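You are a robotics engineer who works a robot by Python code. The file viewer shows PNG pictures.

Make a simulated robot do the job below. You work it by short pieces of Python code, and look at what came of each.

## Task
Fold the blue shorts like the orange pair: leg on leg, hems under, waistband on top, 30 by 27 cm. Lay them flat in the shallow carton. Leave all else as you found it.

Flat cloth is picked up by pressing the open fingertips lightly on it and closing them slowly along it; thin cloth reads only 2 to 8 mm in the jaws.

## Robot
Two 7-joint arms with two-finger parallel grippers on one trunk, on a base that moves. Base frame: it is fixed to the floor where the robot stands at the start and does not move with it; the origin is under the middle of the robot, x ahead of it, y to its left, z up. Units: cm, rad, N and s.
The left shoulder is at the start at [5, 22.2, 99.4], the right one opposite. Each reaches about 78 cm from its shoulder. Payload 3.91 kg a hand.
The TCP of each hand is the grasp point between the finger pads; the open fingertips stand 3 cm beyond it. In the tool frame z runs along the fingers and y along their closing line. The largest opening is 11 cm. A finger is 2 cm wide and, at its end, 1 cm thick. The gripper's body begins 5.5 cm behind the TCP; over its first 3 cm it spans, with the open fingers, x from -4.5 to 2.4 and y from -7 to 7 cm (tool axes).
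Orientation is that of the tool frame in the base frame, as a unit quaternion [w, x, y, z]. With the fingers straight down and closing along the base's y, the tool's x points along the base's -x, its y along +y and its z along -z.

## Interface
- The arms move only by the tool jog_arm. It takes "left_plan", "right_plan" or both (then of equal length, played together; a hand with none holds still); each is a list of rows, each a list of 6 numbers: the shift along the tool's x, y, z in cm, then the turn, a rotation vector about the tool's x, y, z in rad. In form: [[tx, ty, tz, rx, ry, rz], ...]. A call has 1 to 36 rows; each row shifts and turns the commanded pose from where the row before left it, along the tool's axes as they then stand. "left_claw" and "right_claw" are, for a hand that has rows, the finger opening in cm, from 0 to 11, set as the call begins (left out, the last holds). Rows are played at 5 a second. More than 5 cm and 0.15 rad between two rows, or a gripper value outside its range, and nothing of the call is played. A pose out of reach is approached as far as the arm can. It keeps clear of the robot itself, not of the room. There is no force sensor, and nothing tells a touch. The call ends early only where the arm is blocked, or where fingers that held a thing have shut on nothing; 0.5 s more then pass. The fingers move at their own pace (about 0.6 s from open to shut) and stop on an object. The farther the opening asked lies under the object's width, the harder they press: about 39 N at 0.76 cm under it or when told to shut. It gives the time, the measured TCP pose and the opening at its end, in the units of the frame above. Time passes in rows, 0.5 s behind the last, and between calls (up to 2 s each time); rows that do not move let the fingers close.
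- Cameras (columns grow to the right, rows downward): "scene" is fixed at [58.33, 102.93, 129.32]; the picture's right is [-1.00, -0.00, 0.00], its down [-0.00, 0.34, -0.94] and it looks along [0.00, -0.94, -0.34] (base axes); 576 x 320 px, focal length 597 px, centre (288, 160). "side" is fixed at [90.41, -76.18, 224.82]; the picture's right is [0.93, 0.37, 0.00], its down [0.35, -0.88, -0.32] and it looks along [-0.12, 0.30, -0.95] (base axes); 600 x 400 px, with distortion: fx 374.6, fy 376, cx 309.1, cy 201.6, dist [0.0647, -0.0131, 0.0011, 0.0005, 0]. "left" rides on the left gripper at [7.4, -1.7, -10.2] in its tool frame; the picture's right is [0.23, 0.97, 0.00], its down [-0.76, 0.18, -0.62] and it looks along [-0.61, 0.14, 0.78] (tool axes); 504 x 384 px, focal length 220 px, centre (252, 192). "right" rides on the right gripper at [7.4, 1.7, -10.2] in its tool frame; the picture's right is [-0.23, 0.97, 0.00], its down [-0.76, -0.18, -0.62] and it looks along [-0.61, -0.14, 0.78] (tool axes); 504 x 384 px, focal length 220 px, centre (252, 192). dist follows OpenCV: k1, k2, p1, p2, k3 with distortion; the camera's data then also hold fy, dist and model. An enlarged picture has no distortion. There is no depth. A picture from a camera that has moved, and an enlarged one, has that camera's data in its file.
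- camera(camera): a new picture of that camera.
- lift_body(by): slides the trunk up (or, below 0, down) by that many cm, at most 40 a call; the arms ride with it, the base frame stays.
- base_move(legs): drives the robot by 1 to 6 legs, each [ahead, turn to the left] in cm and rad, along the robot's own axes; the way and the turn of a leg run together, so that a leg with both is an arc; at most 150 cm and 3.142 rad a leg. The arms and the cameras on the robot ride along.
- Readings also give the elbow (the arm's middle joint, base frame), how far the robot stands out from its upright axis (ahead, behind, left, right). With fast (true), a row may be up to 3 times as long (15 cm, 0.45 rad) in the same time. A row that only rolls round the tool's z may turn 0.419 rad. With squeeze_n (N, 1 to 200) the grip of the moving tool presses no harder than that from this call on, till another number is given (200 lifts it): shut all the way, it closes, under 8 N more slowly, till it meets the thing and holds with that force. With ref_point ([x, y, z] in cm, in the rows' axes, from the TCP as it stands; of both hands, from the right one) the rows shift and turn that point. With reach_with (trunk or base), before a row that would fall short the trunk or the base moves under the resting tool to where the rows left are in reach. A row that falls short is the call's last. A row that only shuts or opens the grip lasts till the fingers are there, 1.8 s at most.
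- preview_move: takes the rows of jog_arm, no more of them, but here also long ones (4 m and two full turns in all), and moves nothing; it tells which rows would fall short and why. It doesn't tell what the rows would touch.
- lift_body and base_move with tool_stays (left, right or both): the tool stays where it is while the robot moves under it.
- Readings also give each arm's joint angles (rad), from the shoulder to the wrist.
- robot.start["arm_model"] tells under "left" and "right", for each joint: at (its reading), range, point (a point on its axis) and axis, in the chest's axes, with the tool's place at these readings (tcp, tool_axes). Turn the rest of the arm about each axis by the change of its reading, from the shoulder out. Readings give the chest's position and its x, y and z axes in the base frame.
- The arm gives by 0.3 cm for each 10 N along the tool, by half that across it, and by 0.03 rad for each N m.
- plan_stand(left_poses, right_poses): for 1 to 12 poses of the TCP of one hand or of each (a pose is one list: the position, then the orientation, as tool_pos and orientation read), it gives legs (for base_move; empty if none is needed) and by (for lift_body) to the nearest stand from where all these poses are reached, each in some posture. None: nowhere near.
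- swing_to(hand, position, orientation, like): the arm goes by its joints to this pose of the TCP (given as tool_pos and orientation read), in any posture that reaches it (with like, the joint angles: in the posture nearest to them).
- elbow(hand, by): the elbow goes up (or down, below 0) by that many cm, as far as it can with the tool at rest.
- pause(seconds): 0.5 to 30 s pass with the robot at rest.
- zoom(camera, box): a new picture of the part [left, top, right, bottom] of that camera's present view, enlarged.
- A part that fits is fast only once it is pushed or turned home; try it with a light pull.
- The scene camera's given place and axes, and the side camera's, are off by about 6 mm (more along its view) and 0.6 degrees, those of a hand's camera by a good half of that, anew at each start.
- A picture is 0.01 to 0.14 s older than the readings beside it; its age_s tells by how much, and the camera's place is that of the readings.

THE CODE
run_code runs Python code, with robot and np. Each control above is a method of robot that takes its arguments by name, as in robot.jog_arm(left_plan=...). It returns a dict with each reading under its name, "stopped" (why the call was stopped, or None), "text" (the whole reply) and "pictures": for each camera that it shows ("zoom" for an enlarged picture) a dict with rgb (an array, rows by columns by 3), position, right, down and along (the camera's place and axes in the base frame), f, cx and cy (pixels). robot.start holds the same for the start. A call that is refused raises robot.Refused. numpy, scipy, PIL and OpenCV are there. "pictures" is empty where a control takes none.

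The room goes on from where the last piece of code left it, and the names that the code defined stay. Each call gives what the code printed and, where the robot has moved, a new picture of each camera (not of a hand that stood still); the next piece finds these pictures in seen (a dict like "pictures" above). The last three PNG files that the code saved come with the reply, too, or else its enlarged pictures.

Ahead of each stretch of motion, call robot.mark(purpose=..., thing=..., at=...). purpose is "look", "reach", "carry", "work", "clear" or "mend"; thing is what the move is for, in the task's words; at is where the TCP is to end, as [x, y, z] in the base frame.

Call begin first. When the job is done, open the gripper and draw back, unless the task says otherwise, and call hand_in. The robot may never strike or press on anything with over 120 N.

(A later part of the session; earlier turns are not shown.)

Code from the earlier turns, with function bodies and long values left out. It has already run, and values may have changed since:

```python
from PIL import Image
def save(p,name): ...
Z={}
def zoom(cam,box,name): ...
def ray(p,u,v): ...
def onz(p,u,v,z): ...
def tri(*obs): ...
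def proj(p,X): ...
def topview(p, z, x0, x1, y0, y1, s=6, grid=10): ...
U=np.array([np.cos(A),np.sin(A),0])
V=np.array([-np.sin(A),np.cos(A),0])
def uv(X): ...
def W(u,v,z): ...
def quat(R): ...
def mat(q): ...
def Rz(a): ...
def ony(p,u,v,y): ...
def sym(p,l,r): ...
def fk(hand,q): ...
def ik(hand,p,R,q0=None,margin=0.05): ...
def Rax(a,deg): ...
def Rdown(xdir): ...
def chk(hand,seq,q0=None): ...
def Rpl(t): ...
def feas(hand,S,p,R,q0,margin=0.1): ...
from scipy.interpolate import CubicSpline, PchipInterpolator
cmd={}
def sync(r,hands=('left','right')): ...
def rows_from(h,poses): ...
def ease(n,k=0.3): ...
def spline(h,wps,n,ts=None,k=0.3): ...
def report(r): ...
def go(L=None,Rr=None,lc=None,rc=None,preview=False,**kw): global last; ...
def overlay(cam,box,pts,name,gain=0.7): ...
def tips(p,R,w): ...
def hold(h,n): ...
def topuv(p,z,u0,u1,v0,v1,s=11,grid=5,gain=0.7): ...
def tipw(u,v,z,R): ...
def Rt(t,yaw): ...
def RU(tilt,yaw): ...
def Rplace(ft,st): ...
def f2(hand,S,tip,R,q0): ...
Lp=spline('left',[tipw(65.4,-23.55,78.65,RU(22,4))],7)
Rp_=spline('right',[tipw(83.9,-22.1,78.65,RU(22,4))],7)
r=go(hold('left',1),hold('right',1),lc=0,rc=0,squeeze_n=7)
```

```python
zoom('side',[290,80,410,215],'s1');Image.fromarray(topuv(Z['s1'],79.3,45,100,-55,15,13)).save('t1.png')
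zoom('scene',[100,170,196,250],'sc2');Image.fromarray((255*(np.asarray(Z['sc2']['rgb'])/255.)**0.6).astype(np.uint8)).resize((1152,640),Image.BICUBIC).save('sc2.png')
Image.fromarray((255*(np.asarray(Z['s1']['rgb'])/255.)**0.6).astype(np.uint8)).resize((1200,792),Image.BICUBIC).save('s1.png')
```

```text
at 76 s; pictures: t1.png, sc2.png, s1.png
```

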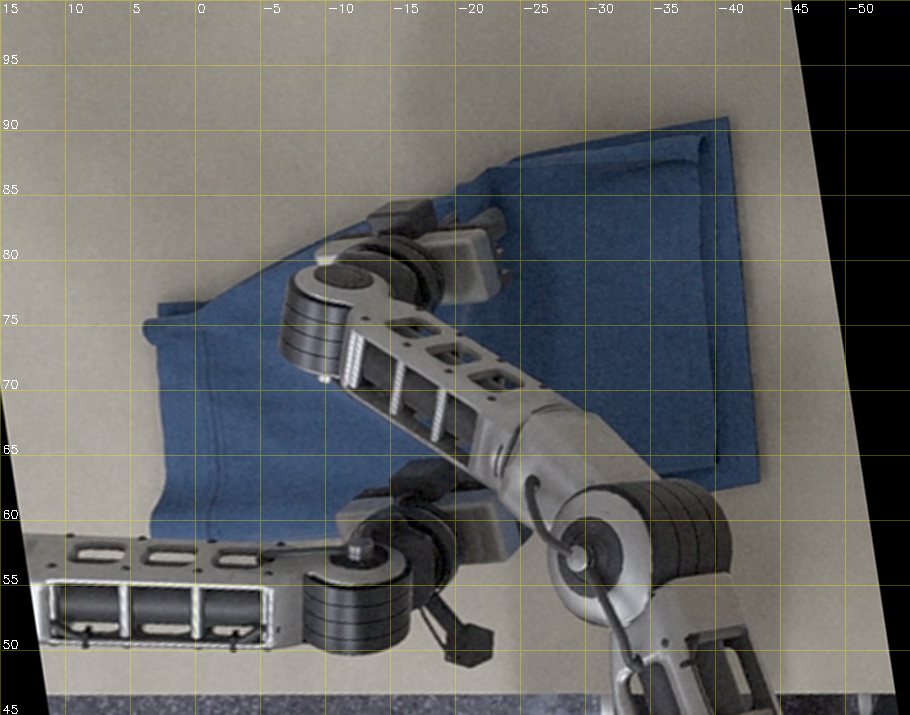

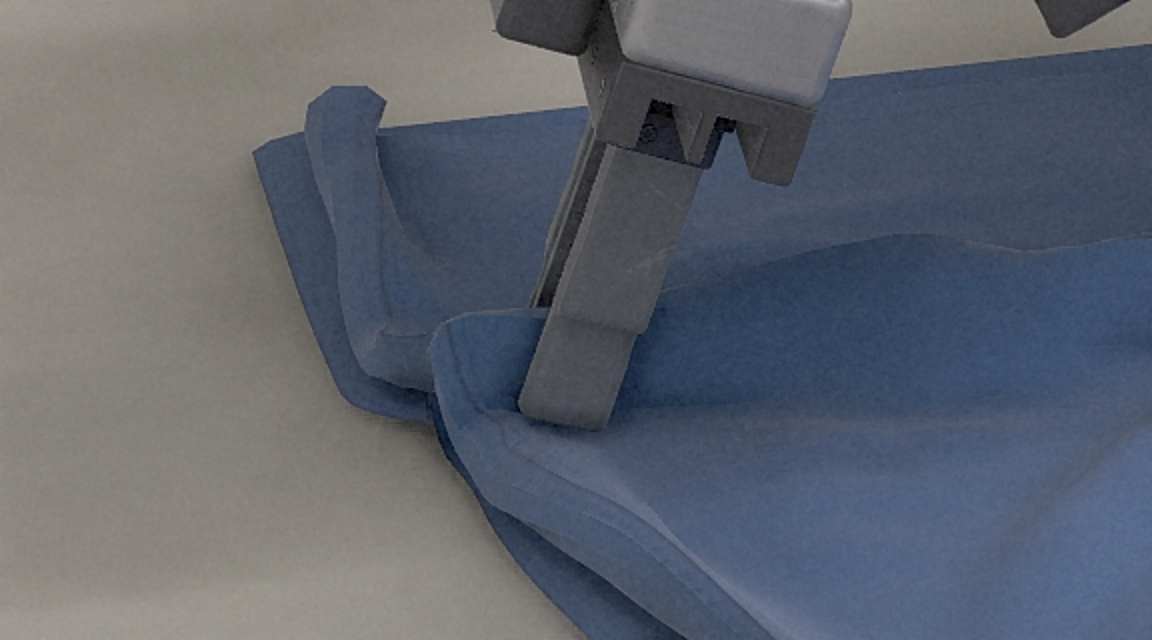

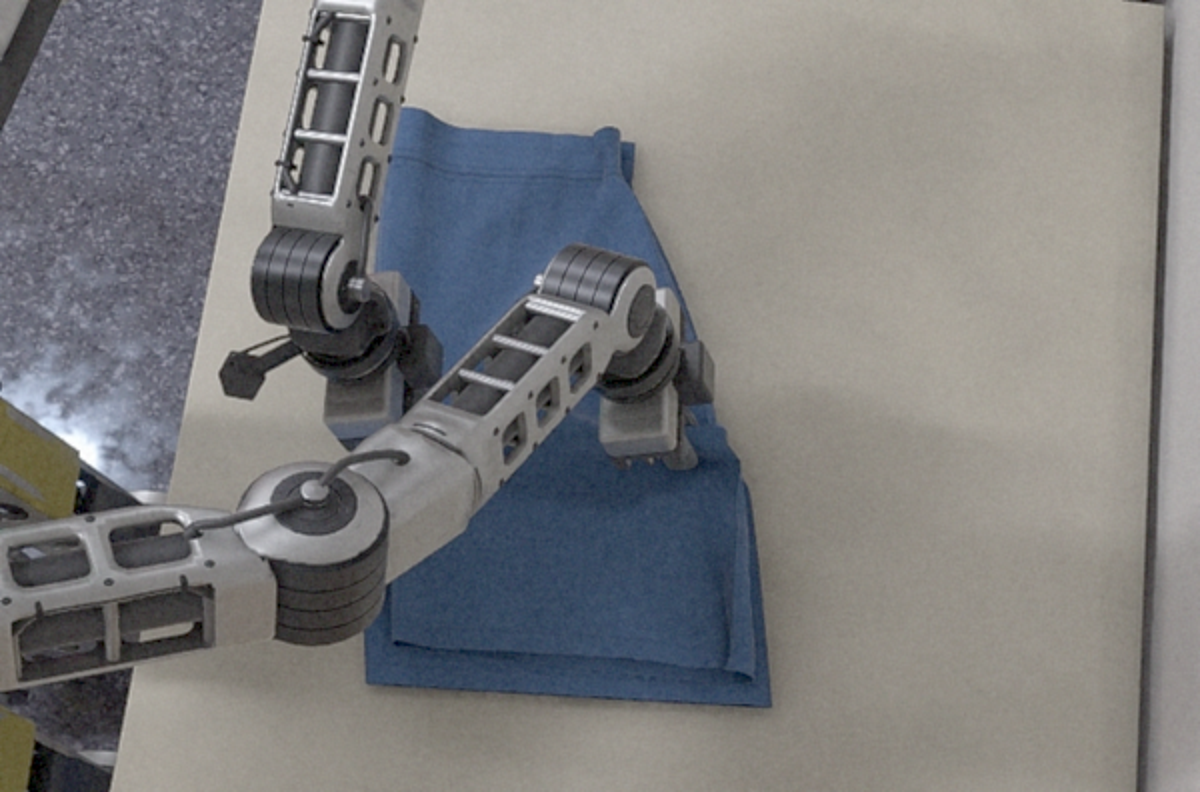

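```python
Lp=hold('left',4)+spline('left',[tipw(65.4,-23.55,84,RU(22,4))],7)
Rp_=hold('right',4)+spline('right',[tipw(83.9,-22.1,84,RU(22,4))],7)
robot.mark(purpose='work',thing='blue shorts (lift at the fold line)',at=[float(x) for x in Rp_[-1][0]])
r=go(Lp,Rp_,lc=0,rc=0,squeeze_n=39)
def big(cam,box,name,g=0.6):
    z=zoom(cam,box,name);im=(255*(np.asarray(z['rgb'])/255.)**g).astype(np.uint8)
    Image.fromarray(im).resize((im.shape[1]*2,im.shape[0]*2),Image.BICUBIC).save(name+'.png');return z
big('scene',[80,150,340,310],'sc1');big('side',[290,80,410,215],'s1');big('left',[60,0,440,260],'ol');
```

```text
left_plan 11 max step 1.09 cm 0.000 rad
right_plan 11 max step 1.09 cm 0.000 rad
left uvz [ 64.34 -23.58  86.87] cmd [ 64.28 -23.63  86.78] rot err 0.2 w 0.58 q [1.698, 0.583, -1.976, 2.26, 1.042, -1.323, 1.826] elbow [ 57.09   3.16 113.9 ]
right uvz [ 82.79 -22.19  86.8 ] cmd [ 82.78 -22.18  86.78] rot err 0.1 w 1.15 q [1.566, -0.239, -1.874, 0.864, -1.737, 1.166, -1.983] elbow [ 61.57 -47.05 110.7 ]
t 78.2 base [ 27.77 -35.11] 2.2 chest [ 27.71 -34.95 111.4 ] stopped None
at 78 s; pictures: scene, right, left, side, sc1.png, s1.png, ol.png
```

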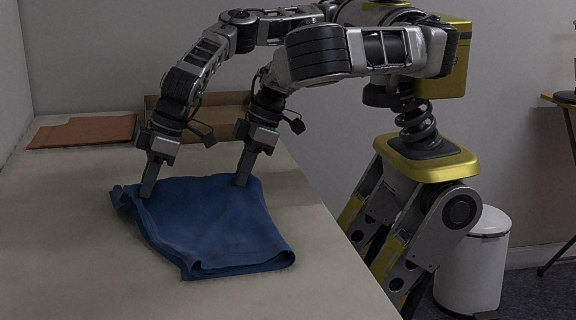

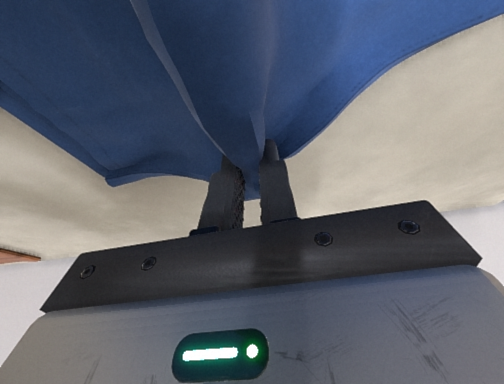

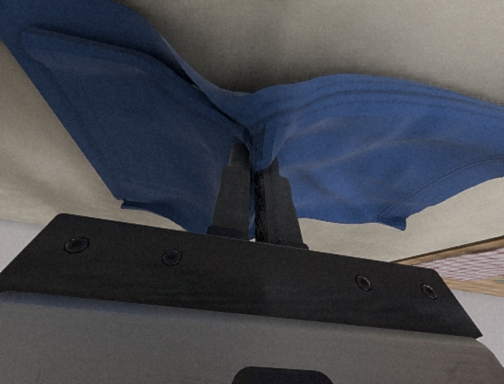

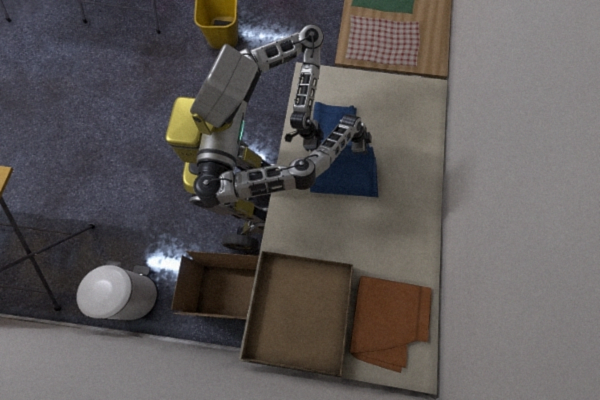

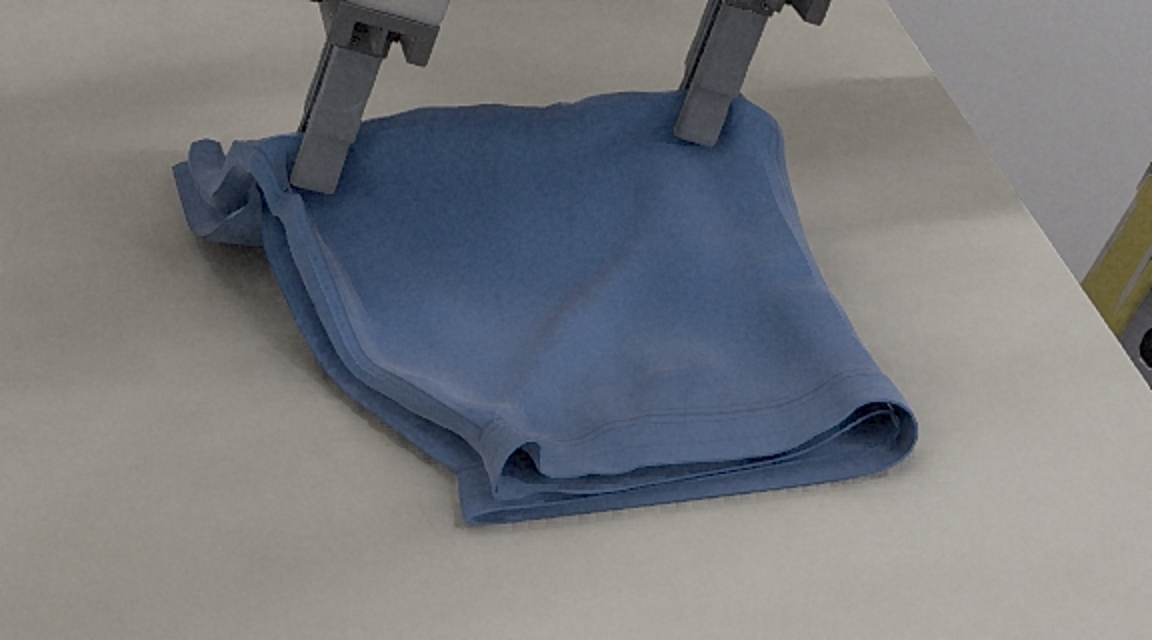

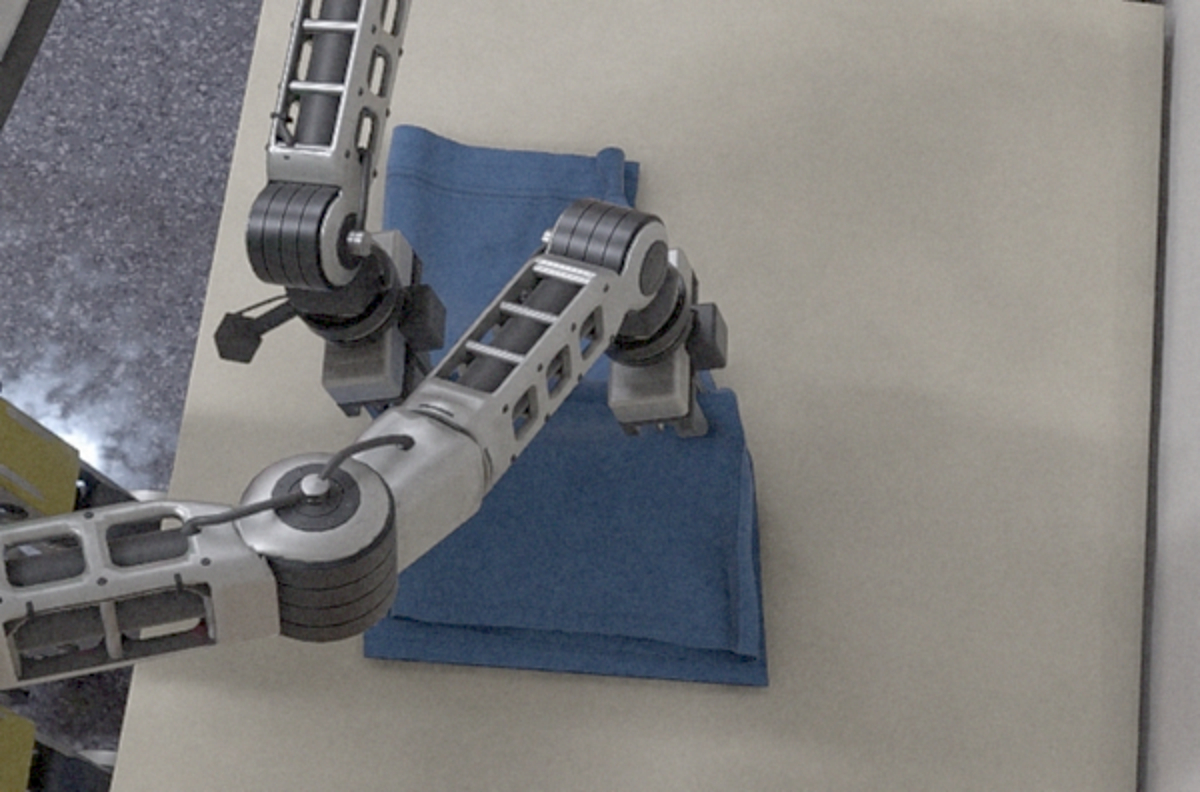

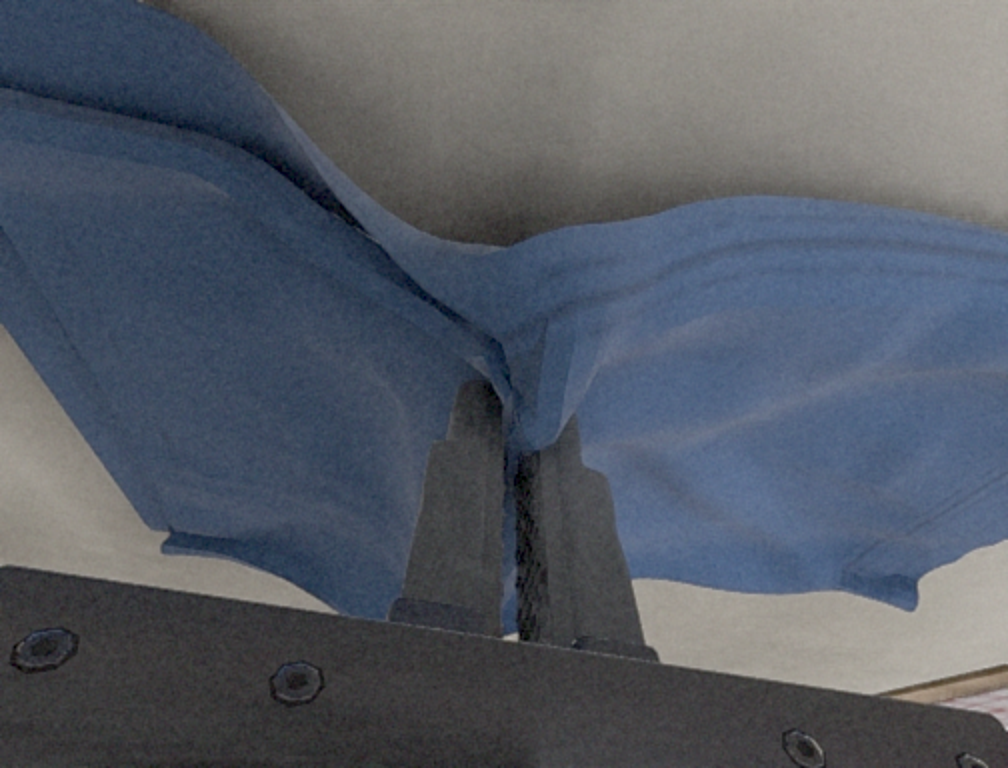

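```python
HALF=9.28
def pair(u,v,z,yaw,ft,st=22,half=None):
    half=HALF if half is None else half
    R=Rz(np.radians(yaw))@Rax(V,-ft)@Rz(-np.pi/2)@Rax(V,-st)@Rdown(-U)
    d=Rz(np.radians(yaw+0.5))@V;m=W(u,v,z)
    return (m+half*d-3*R[:,2],R),(m-half*d-3*R[:,2],R)
def pairpath(keys,ts,n,k=0.2):
    f=PchipInterpolator(ts,np.array(keys,float));out=[pair(*f(t)) for t in ease(n,k)]
    return [o[0] for o in out],[o[1] for o in out]
a,b=pair(74.65,-22.82,84,94,0);print(uv(a[0]),uv(cmd['left'][0]),uv(b[0]),uv(cmd['right'][0]))
Lp,Rp_=pairpath([(74.65,-22.82,84,94,0),(74.65,-23,102,93,0),(79,-29,109,72,8),(88,-44,110.5,37.2,28)],[0,0.36,0.63,1],32)
r=go(Lp,Rp_,preview=True)
if 'every row' in r['text']:
    robot.mark(purpose='carry',thing='blue shorts',at=[float(x) for x in Rp_[-1][0]])
    r=go(Lp,Rp_)
    big('scene',[60,0,360,240],'sc1')
```

```text
[ 64.28 -23.63  86.78] [ 64.28 -23.63  86.78] [ 82.78 -22.17  86.78] [ 82.78 -22.18  86.78]
left_plan 32 max step 2.14 cm 0.077 rad
right_plan 32 max step 2.26 cm 0.077 rad
every row is in reach
left_plan 32 max step 2.14 cm 0.077 rad
right_plan 32 max step 2.26 cm 0.077 rad
left uvz [ 80.65 -36.52 113.06] cmd [ 80.61 -36.55 112.96] rot err 0.4 w 0.56 q [2.049, 0.134, -1.628, 1.381, 1.475, -1.422, 0.215] elbow [ 58.25  -9.66 125.  ]
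right uvz [ 91.96 -51.23 112.89] cmd [ 91.96 -51.24 112.96] rot err 0.3 w 0.7 q [1.993, 0.476, -1.717, 1.175, -1.681, 1.332, -1.381] elbow [ 58.94 -68.01 122.3 ]
t 84.9 base [ 27.77 -35.11] 2.2 chest [ 27.71 -34.97 111.38] stopped None
at 85 s; pictures: scene, right, left, side, sc1.png
```

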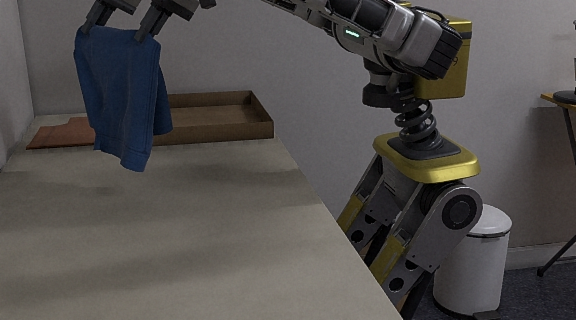

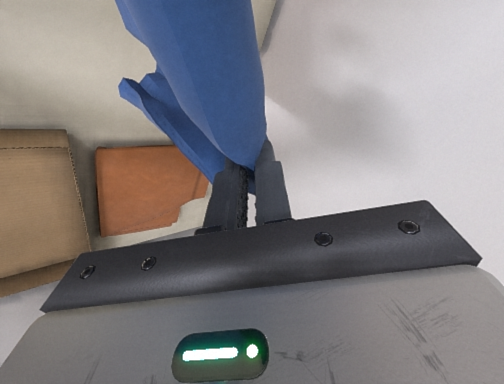

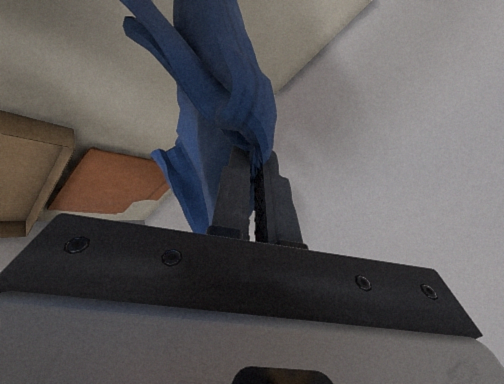

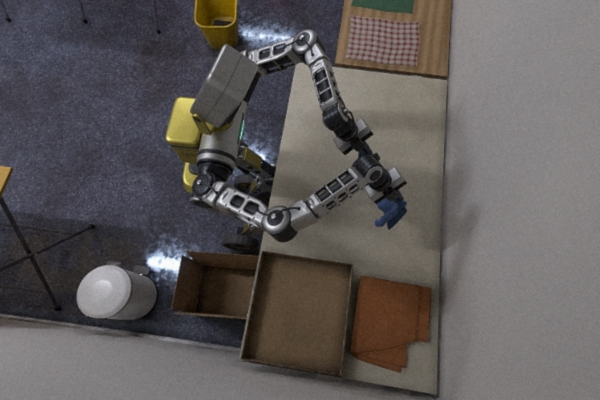

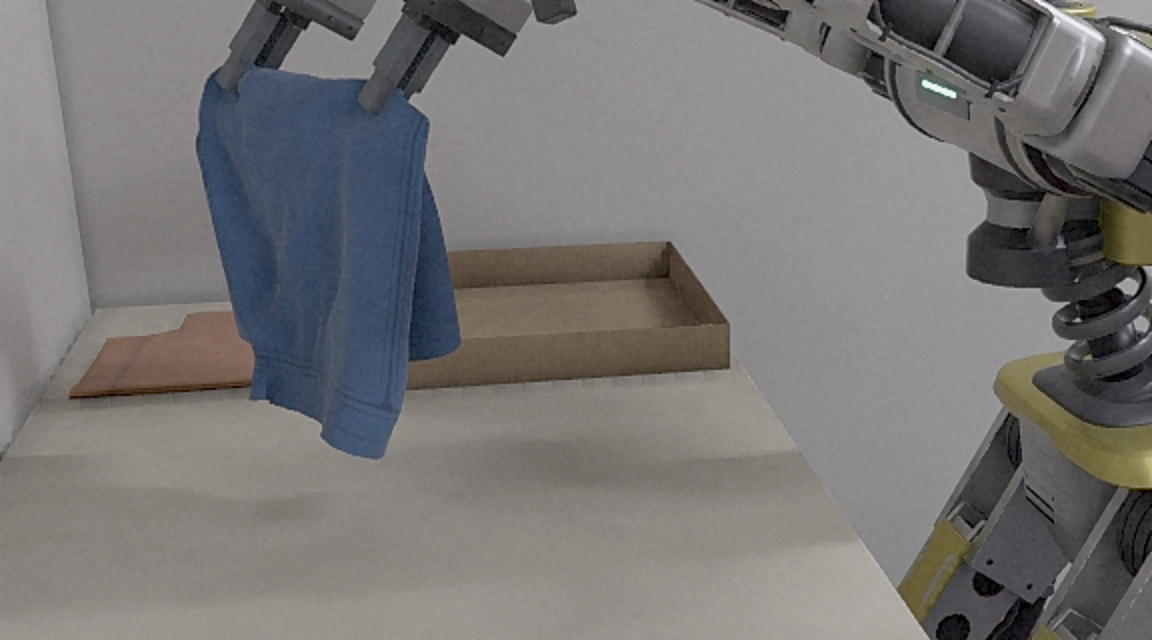

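```python
z=Z['sc1']
def onv(p,u_,v_,v):
    o,d=ray(p,u_,v_);t=(v-o@V)/(d@V);return uv(o+t*d)
for v in(-33,-37,-41): print(onv(z,190,229,v),onv(z,127,199,v-12))
big('side',[360,175,425,240],'s1');big('right',[90,0,330,220],'or');big('left',[90,0,330,240],'ol');
```

```text
[ 83.3  -33.    84.52] [ 93.27 -45.    86.23]
[ 83.39 -37.    83.02] [ 93.66 -49.    84.92]
[ 83.48 -41.    81.52] [ 94.04 -53.    83.61]
at 86 s; pictures: s1.png, or.png, ol.png
```

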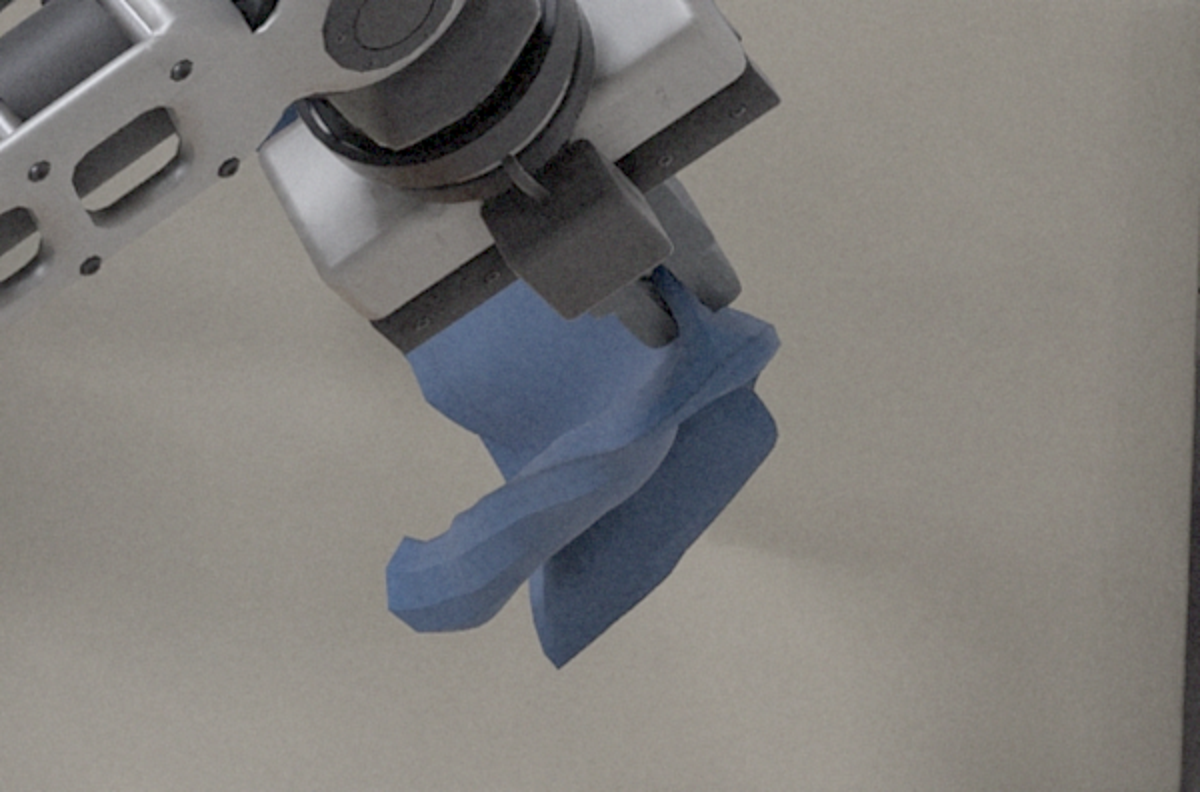

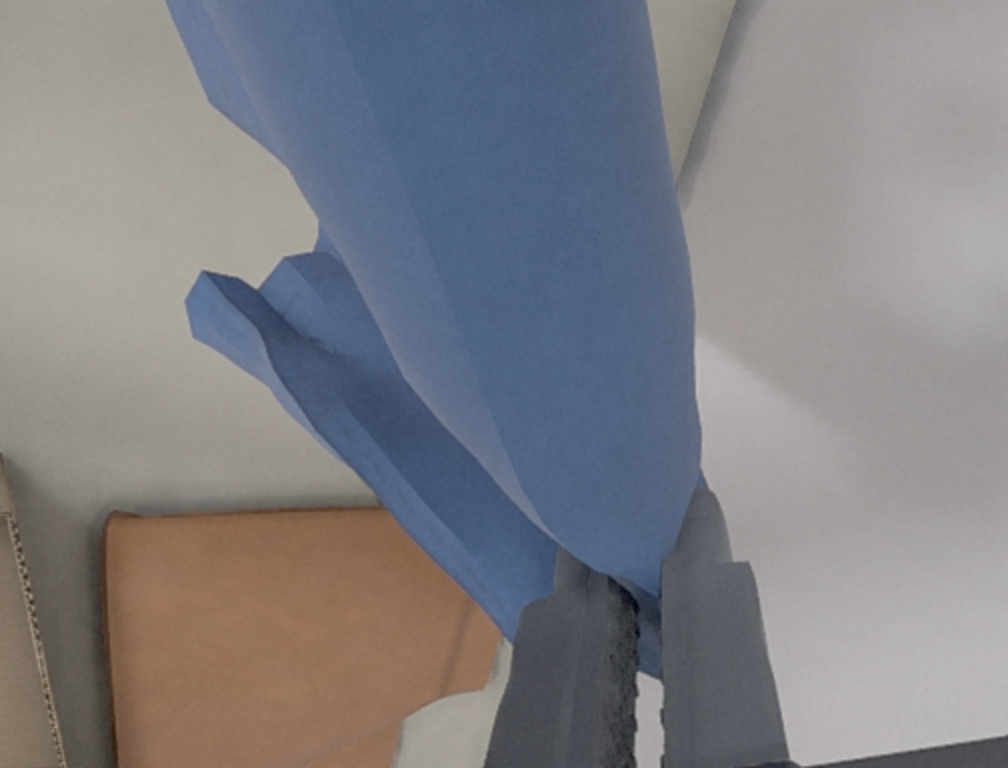

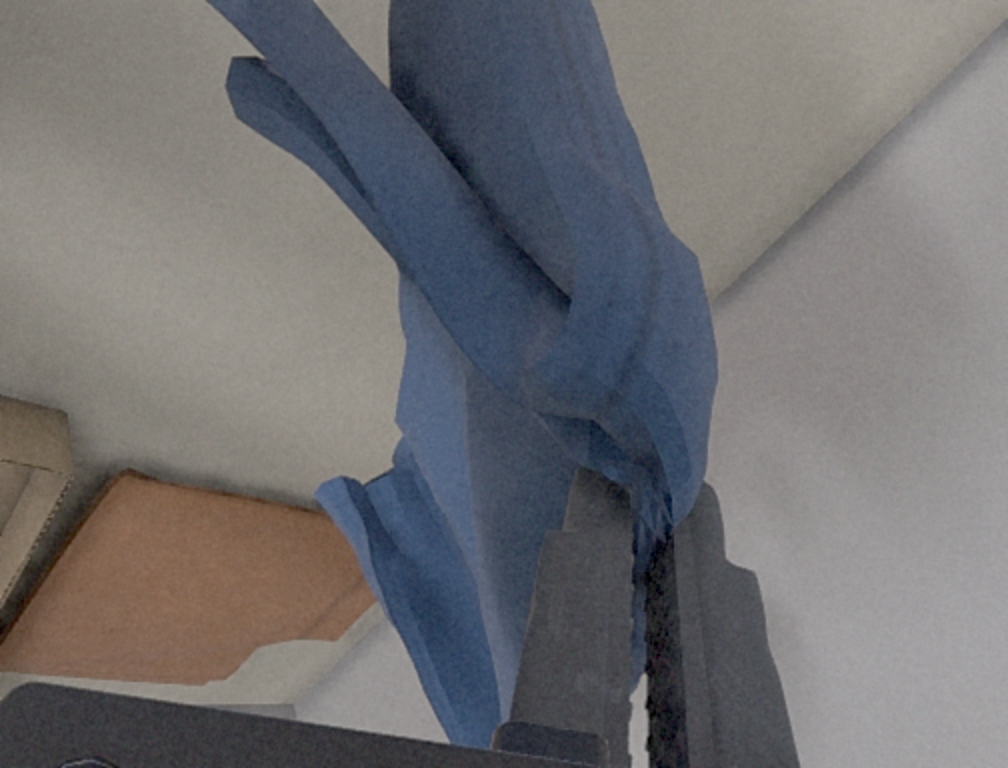

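```python
a,b=pair(70.4,-78.5,113.5,0,28)
robot.mark(purpose='carry',thing='blue shorts',at=[float(x) for x in b[0]])
r=robot.lift_body(by=3);print(r['stopped'])
r=robot.base_move(legs=[[0,float(np.radians(-37))]]);last=r;sync(r);report(r)
big('scene',[100,0,340,170],'sc1');big('side',[220,170,440,390],'s1');
```

```text
None
left uvz [ 69.26 -67.76 116.04] cmd [ 69.26 -67.76 116.04] rot err 0.0 w 0.56 q [2.047, 0.134, -1.625, 1.382, 1.473, -1.426, 0.216] elbow [ 67.41 -32.92 127.9 ]
right uvz [ 69.68 -86.38 115.88] cmd [ 69.68 -86.38 115.88] rot err 0.0 w 0.7 q [1.991, 0.478, -1.712, 1.171, -1.682, 1.332, -1.374] elbow [ 33.13 -80.16 125.31]
t 89.2 base [ 27.96 -34.77] -34.5 chest [ 27.72 -34.98 114.38] stopped None
at 90 s; pictures: scene, right, left, side, sc1.png, s1.png
```

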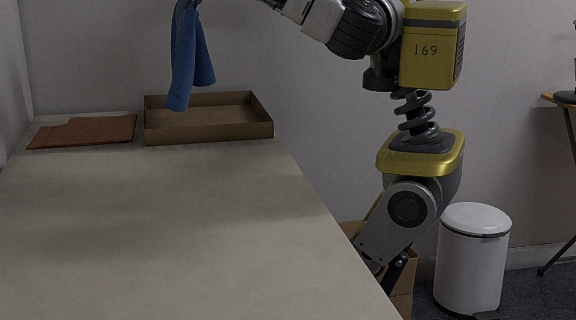

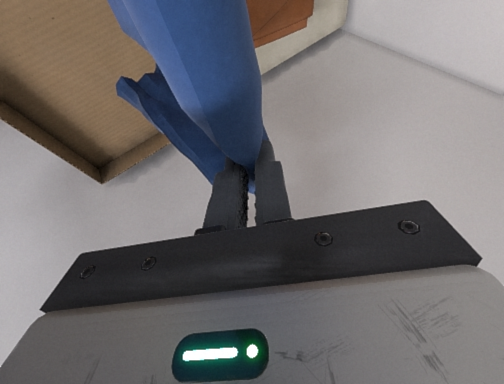

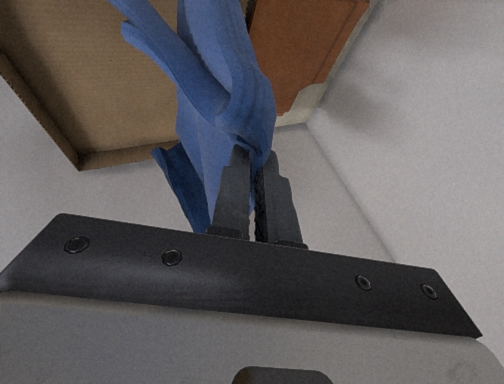

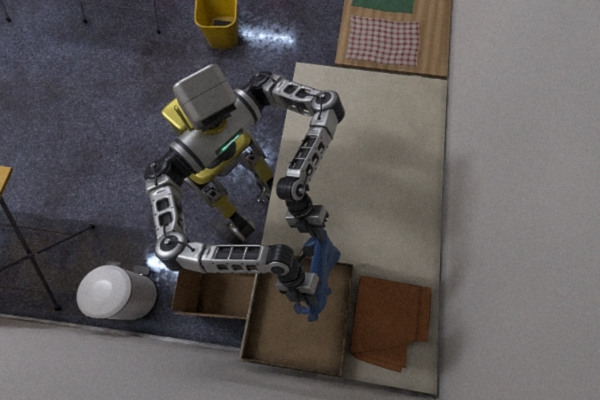

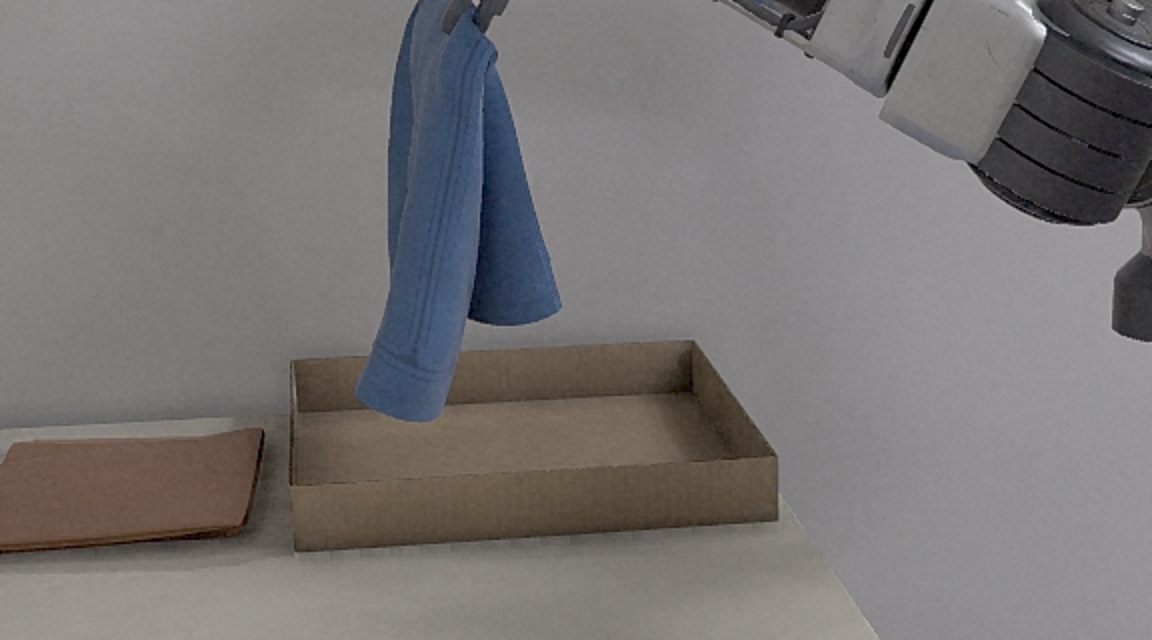

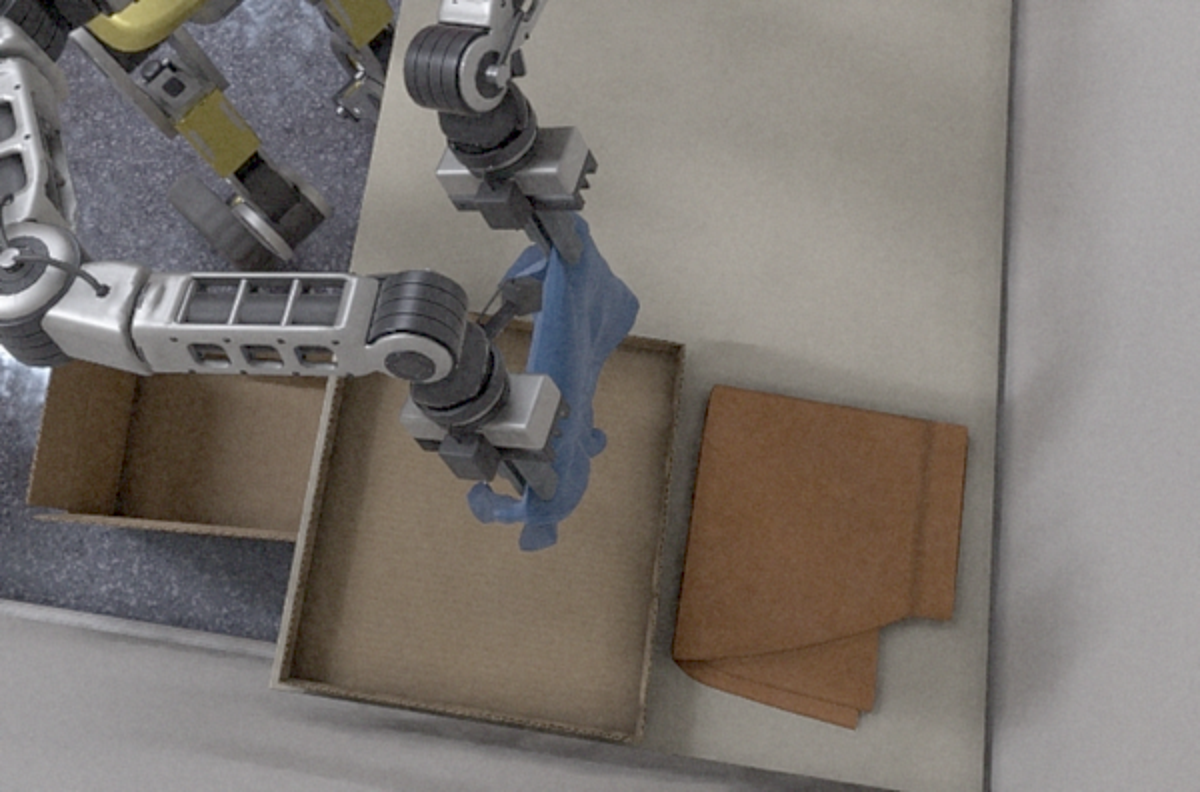

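```python
Lc=seen['left'];Rc=seen['right'];s1=Z['s1'];sc=Z['sc1']
for n,obs in dict(
 outer_hem_top=[(Rc,119,82),(Lc,154,152),(s1,474/2,497/2)],
 inner_hem=[(Lc,124,24),(s1,505/2,275/2),(sc,560/2,308/2)],
 inner_hem2=[(s1,505/2,275/2),(sc,560/2,308/2)],
 waist_c=[(s1,637/2,305/2),(sc,357/2,395/2)],
 cd=[(Rc,102,183),(Lc,79,170),(s1,275/2,685/2)],
 cb=[(s1,685/2,343/2),(sc,290/2,485/2)],cc=[(s1,638/2,741/2),(sc,290/2,360/2)]).items():
    X,e=tri(*obs);print(n,uv(X),e)
for z in (87,90):print('waist outer',uv(onz(s1,603/2,440/2,z)))
for z in (92,95):print('lower outer hem',uv(onz(s1,535/2,548/2,z)))
for v in (-66,-70):print('waist low',onv(sc,420/2,420/2,v),'hem low',onv(sc,510/2,325/2,v-3))
for h in('left','right'): print(h,uv(cmd[h][0]+3*cmd[h][1][:,2]))
print(uv(onz(Rc,102,183,82.7)),uv(onz(Lc,79,170,82.7)),uv(onz(Rc,0,103,82.7)),uv(onz(Lc,0,55,82.7)))
```

```text
outer_hem_top [ 65.07 -87.76  95.78] [0.96, 0.45, 0.6]
inner_hem [ 64.25 -68.38  95.64] [1.54, 0.9, 1.17]
inner_hem2 [ 63.85 -67.29  95.04] [0.35, 0.35]
waist_c [ 77.56 -67.23  89.7 ] [0.17, 0.17]
cd [  48.22 -107.66   81.45] [0.54, 0.23, 0.46]
cb [ 82.93 -69.06  83.07] [0.19, 0.19]
cc [  82.66 -107.11   82.89] [0.29, 0.29]
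waist outer [ 75.87 -80.46  87.  ]
waist outer [ 75.75 -80.77  90.  ]
lower outer hem [ 70.74 -91.59  92.  ]
lower outer hem [ 70.73 -91.67  95.  ]
waist low [ 73.62 -66.    88.  ] hem low [ 66.86 -69.    93.65]
waist low [ 73.44 -70.    86.92] hem low [ 66.51 -73.    92.73]
left [ 70.58 -68.86 113.58]
right [ 70.99 -87.48 113.42]
[  49.4  -106.47   82.7 ] [  48.64 -106.43   82.7 ] [ 50.94 -87.89  82.7 ] [ 49.86 -80.28  82.7 ]
at 90 s; pictures: none, as the robot has not moved
```

```python
def pair(u,v,z,yaw,ft,stl=22,str_=22,half=9.31):
    out=[]
    for s,st in((1,stl),(-1,str_)):
        R=Rz(np.radians(yaw))@Rax(V,-ft)@Rz(-np.pi/2)@Rax(V,-st)@Rdown(-U)
        d=Rz(np.radians(yaw+0.5))@V
        out.append((W(u,v,z)+s*half*d-3*R[:,2],R))
    return out
K1=[(70.8,-78.2,113.5,0.7,28,22,22),(74.5,-88.5,111,0,38,22,27),(75.3,-89.8,105,0,42,22,30),(75,-89.8,99.6,0,42,22,30)]
Lp,Rp_=pairpath(K1,[0,0.5,0.76,1],17)
K2=[K1[-1],(68,-88.6,97.8,0,42,22,30),(61,-87.5,93.2,0,40,22,28),(56,-87,87,0,37,22,25),(54,-86.8,81.3,0,35,22,22)]
L2,R2=pairpath(K2,[0,0.25,0.53,0.8,1],18)
r=go(Lp+L2,Rp_+R2,preview=True)
```

```text
left_plan 35 max step 2.13 cm 0.027 rad
right_plan 35 max step 2.13 cm 0.032 rad
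left hand would fall short: row 34 (row 34: the arm would meet the robot's body; short by 0.9 cm and 0.0 rad; the last pose is in reach with the trunk moved by -5.0 cm; with reach_with the robot looks for a place from which the rows are in reach)
at 92 s; pictures: scene, side
```

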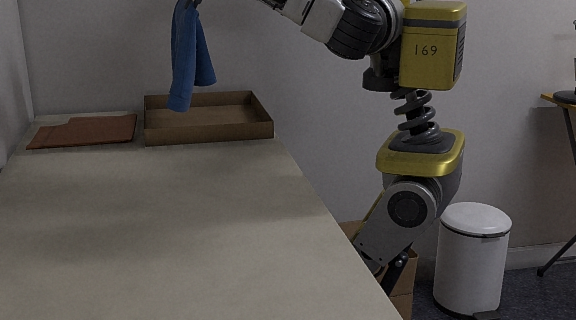

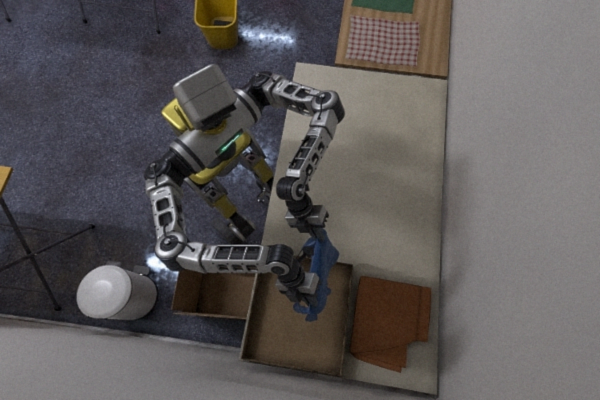

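```python
for ft,stl,ue in((35,27,54),(38,30,54.3),(30,24,54),(42,32,54.5)):
    K2=[K1[-1],(68,-88.6,97.8,0,42,22,30),(61,-87.5,93.2,0,41,(22+stl)/2,28),(56,-87,87,0,(ft+41)/2,stl,26),(ue,-86.8,81.0,0,ft,stl,25)]
    L2,R2=pairpath(K2,[0,0.25,0.53,0.8,1],18)
    r=robot.preview_move(left_plan=rows_from('left',Lp+L2),right_plan=rows_from('right',Rp_+R2));print(ft,stl,r['text'])
```

```text
35 27 every row is in reach
38 30 every row is in reach
30 24 every row is in reach
42 32 every row is in reach
at 92 s; pictures: scene, side
```

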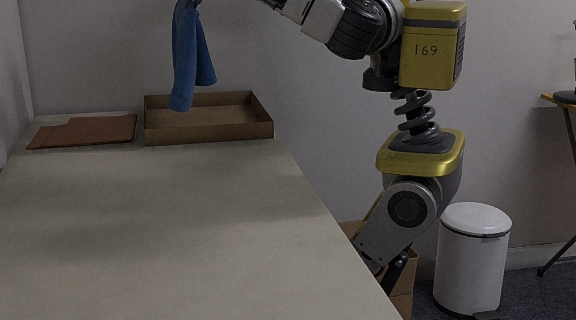

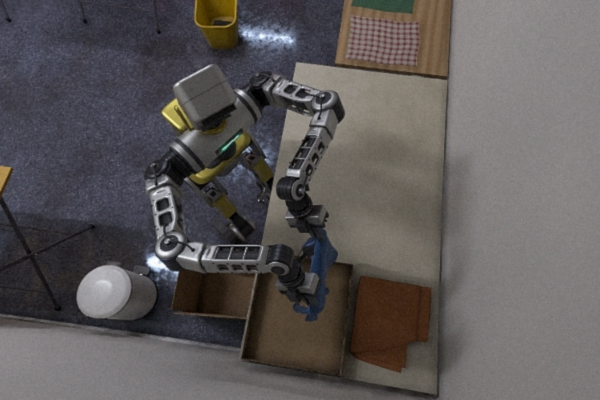

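```python
robot.mark(purpose='carry',thing='blue shorts (into the shallow carton)',at=[float(x) for x in pair(54,-86.8,81,0,35,27,25)[1][0]])
r=go(Lp,Rp_)
big('scene',[120,20,300,160],'sc1');big('side',[240,235,400,385],'s1');big('left',[0,0,330,250],'ol');
```

```text
left_plan 17 max step 2.07 cm 0.027 rad
right_plan 17 max step 2.08 cm 0.032 rad
left uvz [ 73.08 -79.44 101.62] cmd [ 73.06 -79.37 101.67] rot err 0.1 w 0.56 q [1.73, -0.288, -1.881, 0.801, 1.138, -1.134, 0.162] elbow [ 61.46 -43.63 118.2 ]
right uvz [ 73.28 -97.65 101.53] cmd [ 73.34 -97.61 101.53] rot err 0.3 w 0.7 q [1.665, 0.504, -1.801, 0.974, -2.019, 0.773, -1.225] elbow [ 34.16 -81.85 116.4 ]
t 95.7 base [ 27.96 -34.77] -34.6 chest [ 27.71 -34.97 114.35] stopped None
at 97 s; pictures: scene, right, left, side, sc1.png, s1.png, ol.png
```

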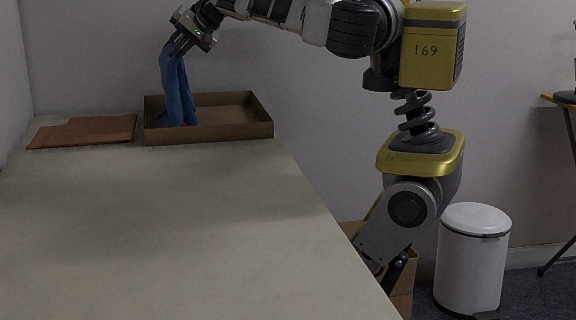

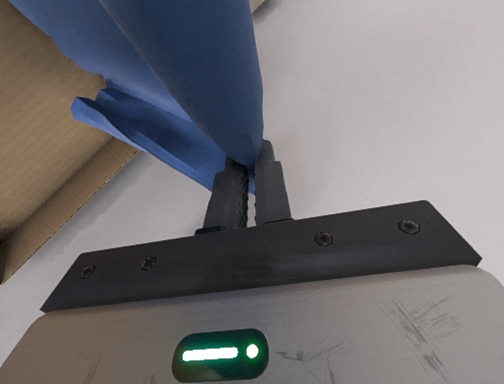

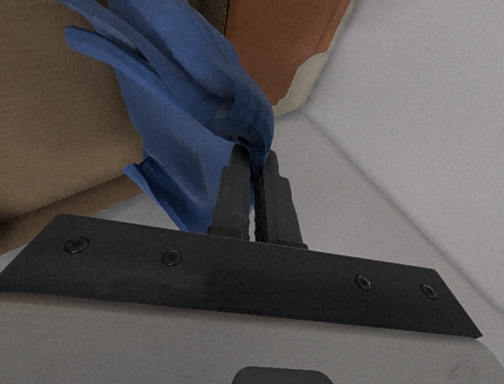

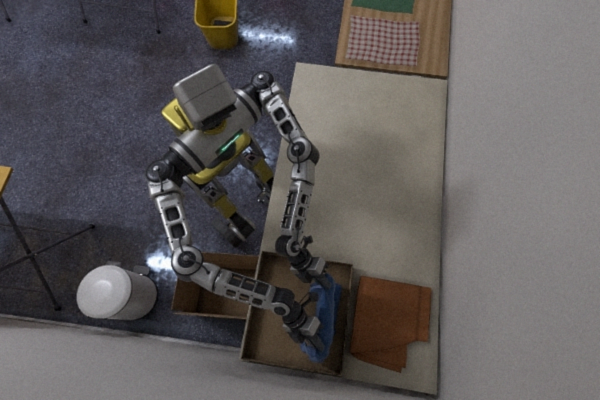

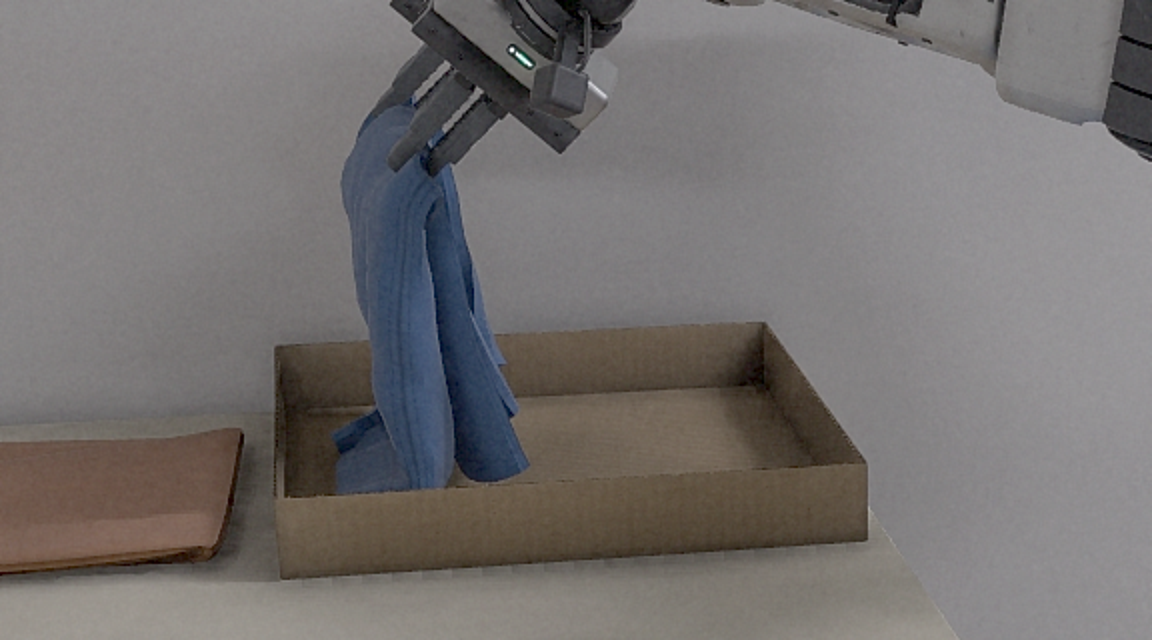

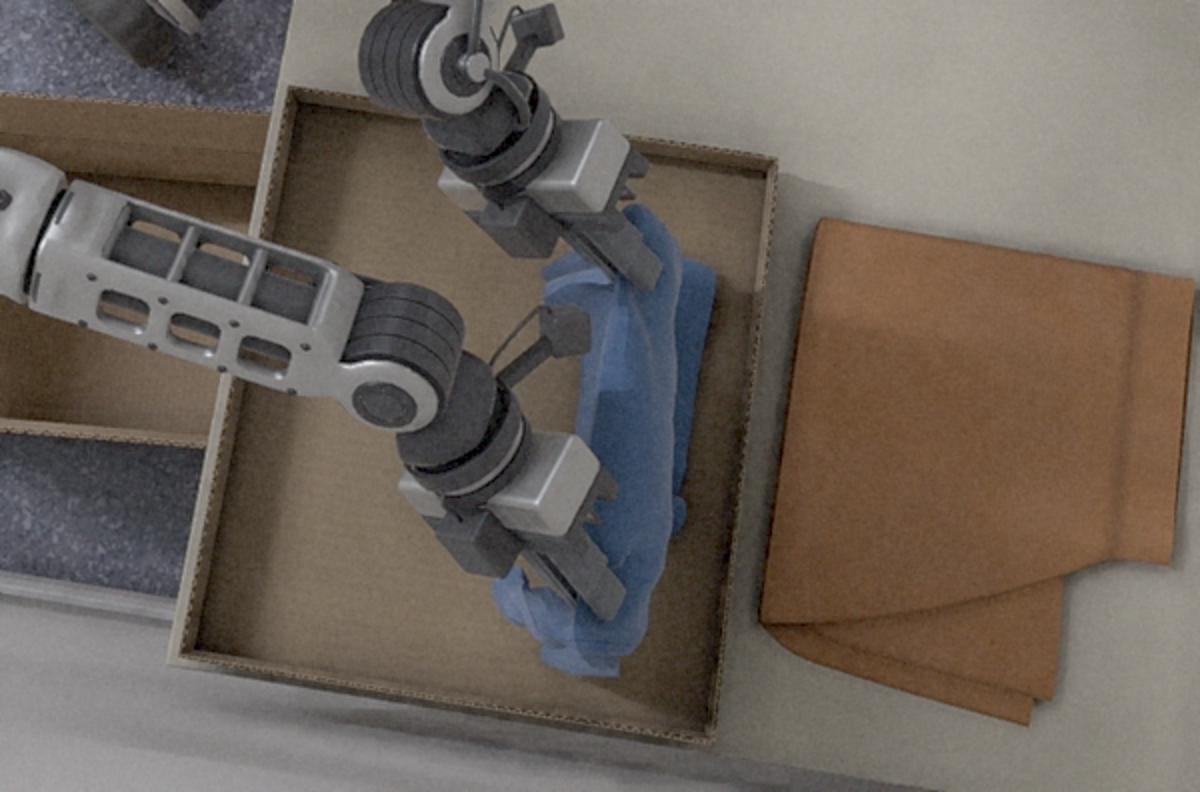

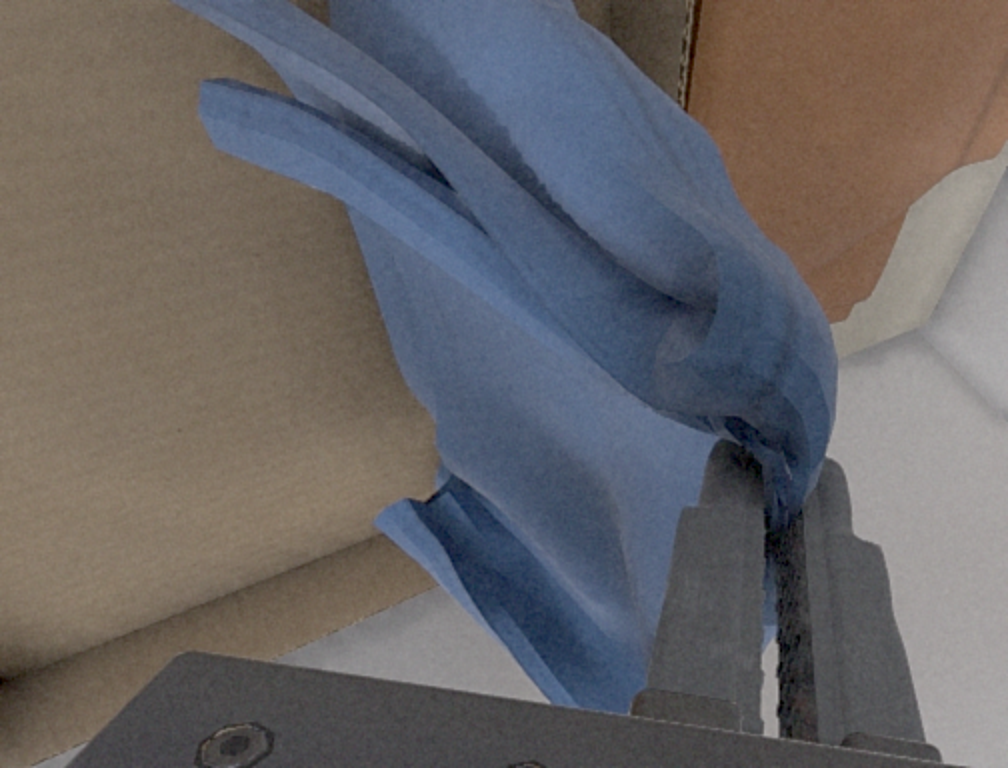

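```python
K2=[K1[-1],(76.8,-89.8,102.3,0,45,23,30),(78.6,-89.8,101.8,0,47,24,30),(78.3,-89.8,99,0,47,24,30)]
L2,R2=pairpath(K2,[0,0.35,0.62,1],8,k=0.15)
K3=[K2[-1],(72,-88.6,97.2,0,45,23,30),(66,-87.5,94.8,0,43,23,29),(60,-87,90.5,0,41,25,28)]
L3,R3=pairpath(K3,[0,0.33,0.65,1],12,k=0.2)
r=go(L2+L3,R2+R3,preview=True)
if 'every row' in r['text']:
    r=go(L2+L3,R2+R3)
    big('scene',[120,40,300,160],'sc1');big('side',[240,235,400,385],'s1');big('left',[0,0,330,250],'ol');
```

```text
left_plan 20 max step 2.19 cm 0.027 rad
right_plan 20 max step 2.19 cm 0.024 rad
every row is in reach
left_plan 20 max step 2.19 cm 0.027 rad
right_plan 20 max step 2.19 cm 0.024 rad
left uvz [ 58.14 -76.49  92.53] cmd [ 58.13 -76.42  92.55] rot err 0.4 w 0.56 q [1.613, -0.347, -1.932, 1.244, 0.885, -1.325, 0.686] elbow [ 60.26 -44.78 114.9 ]
right uvz [ 58.33 -94.86  92.5 ] cmd [ 58.34 -94.9   92.5 ] rot err 0.5 w 0.69 q [1.587, 1.011, -1.901, 1.686, -2.443, 0.761, -0.829] elbow [ 19.82 -85.93 114.  ]
t 101.3 base [ 27.96 -34.77] -34.5 chest [ 27.71 -34.97 114.42] stopped None
at 101 s; pictures: scene, right, left, side, sc1.png, s1.png, ol.png
```

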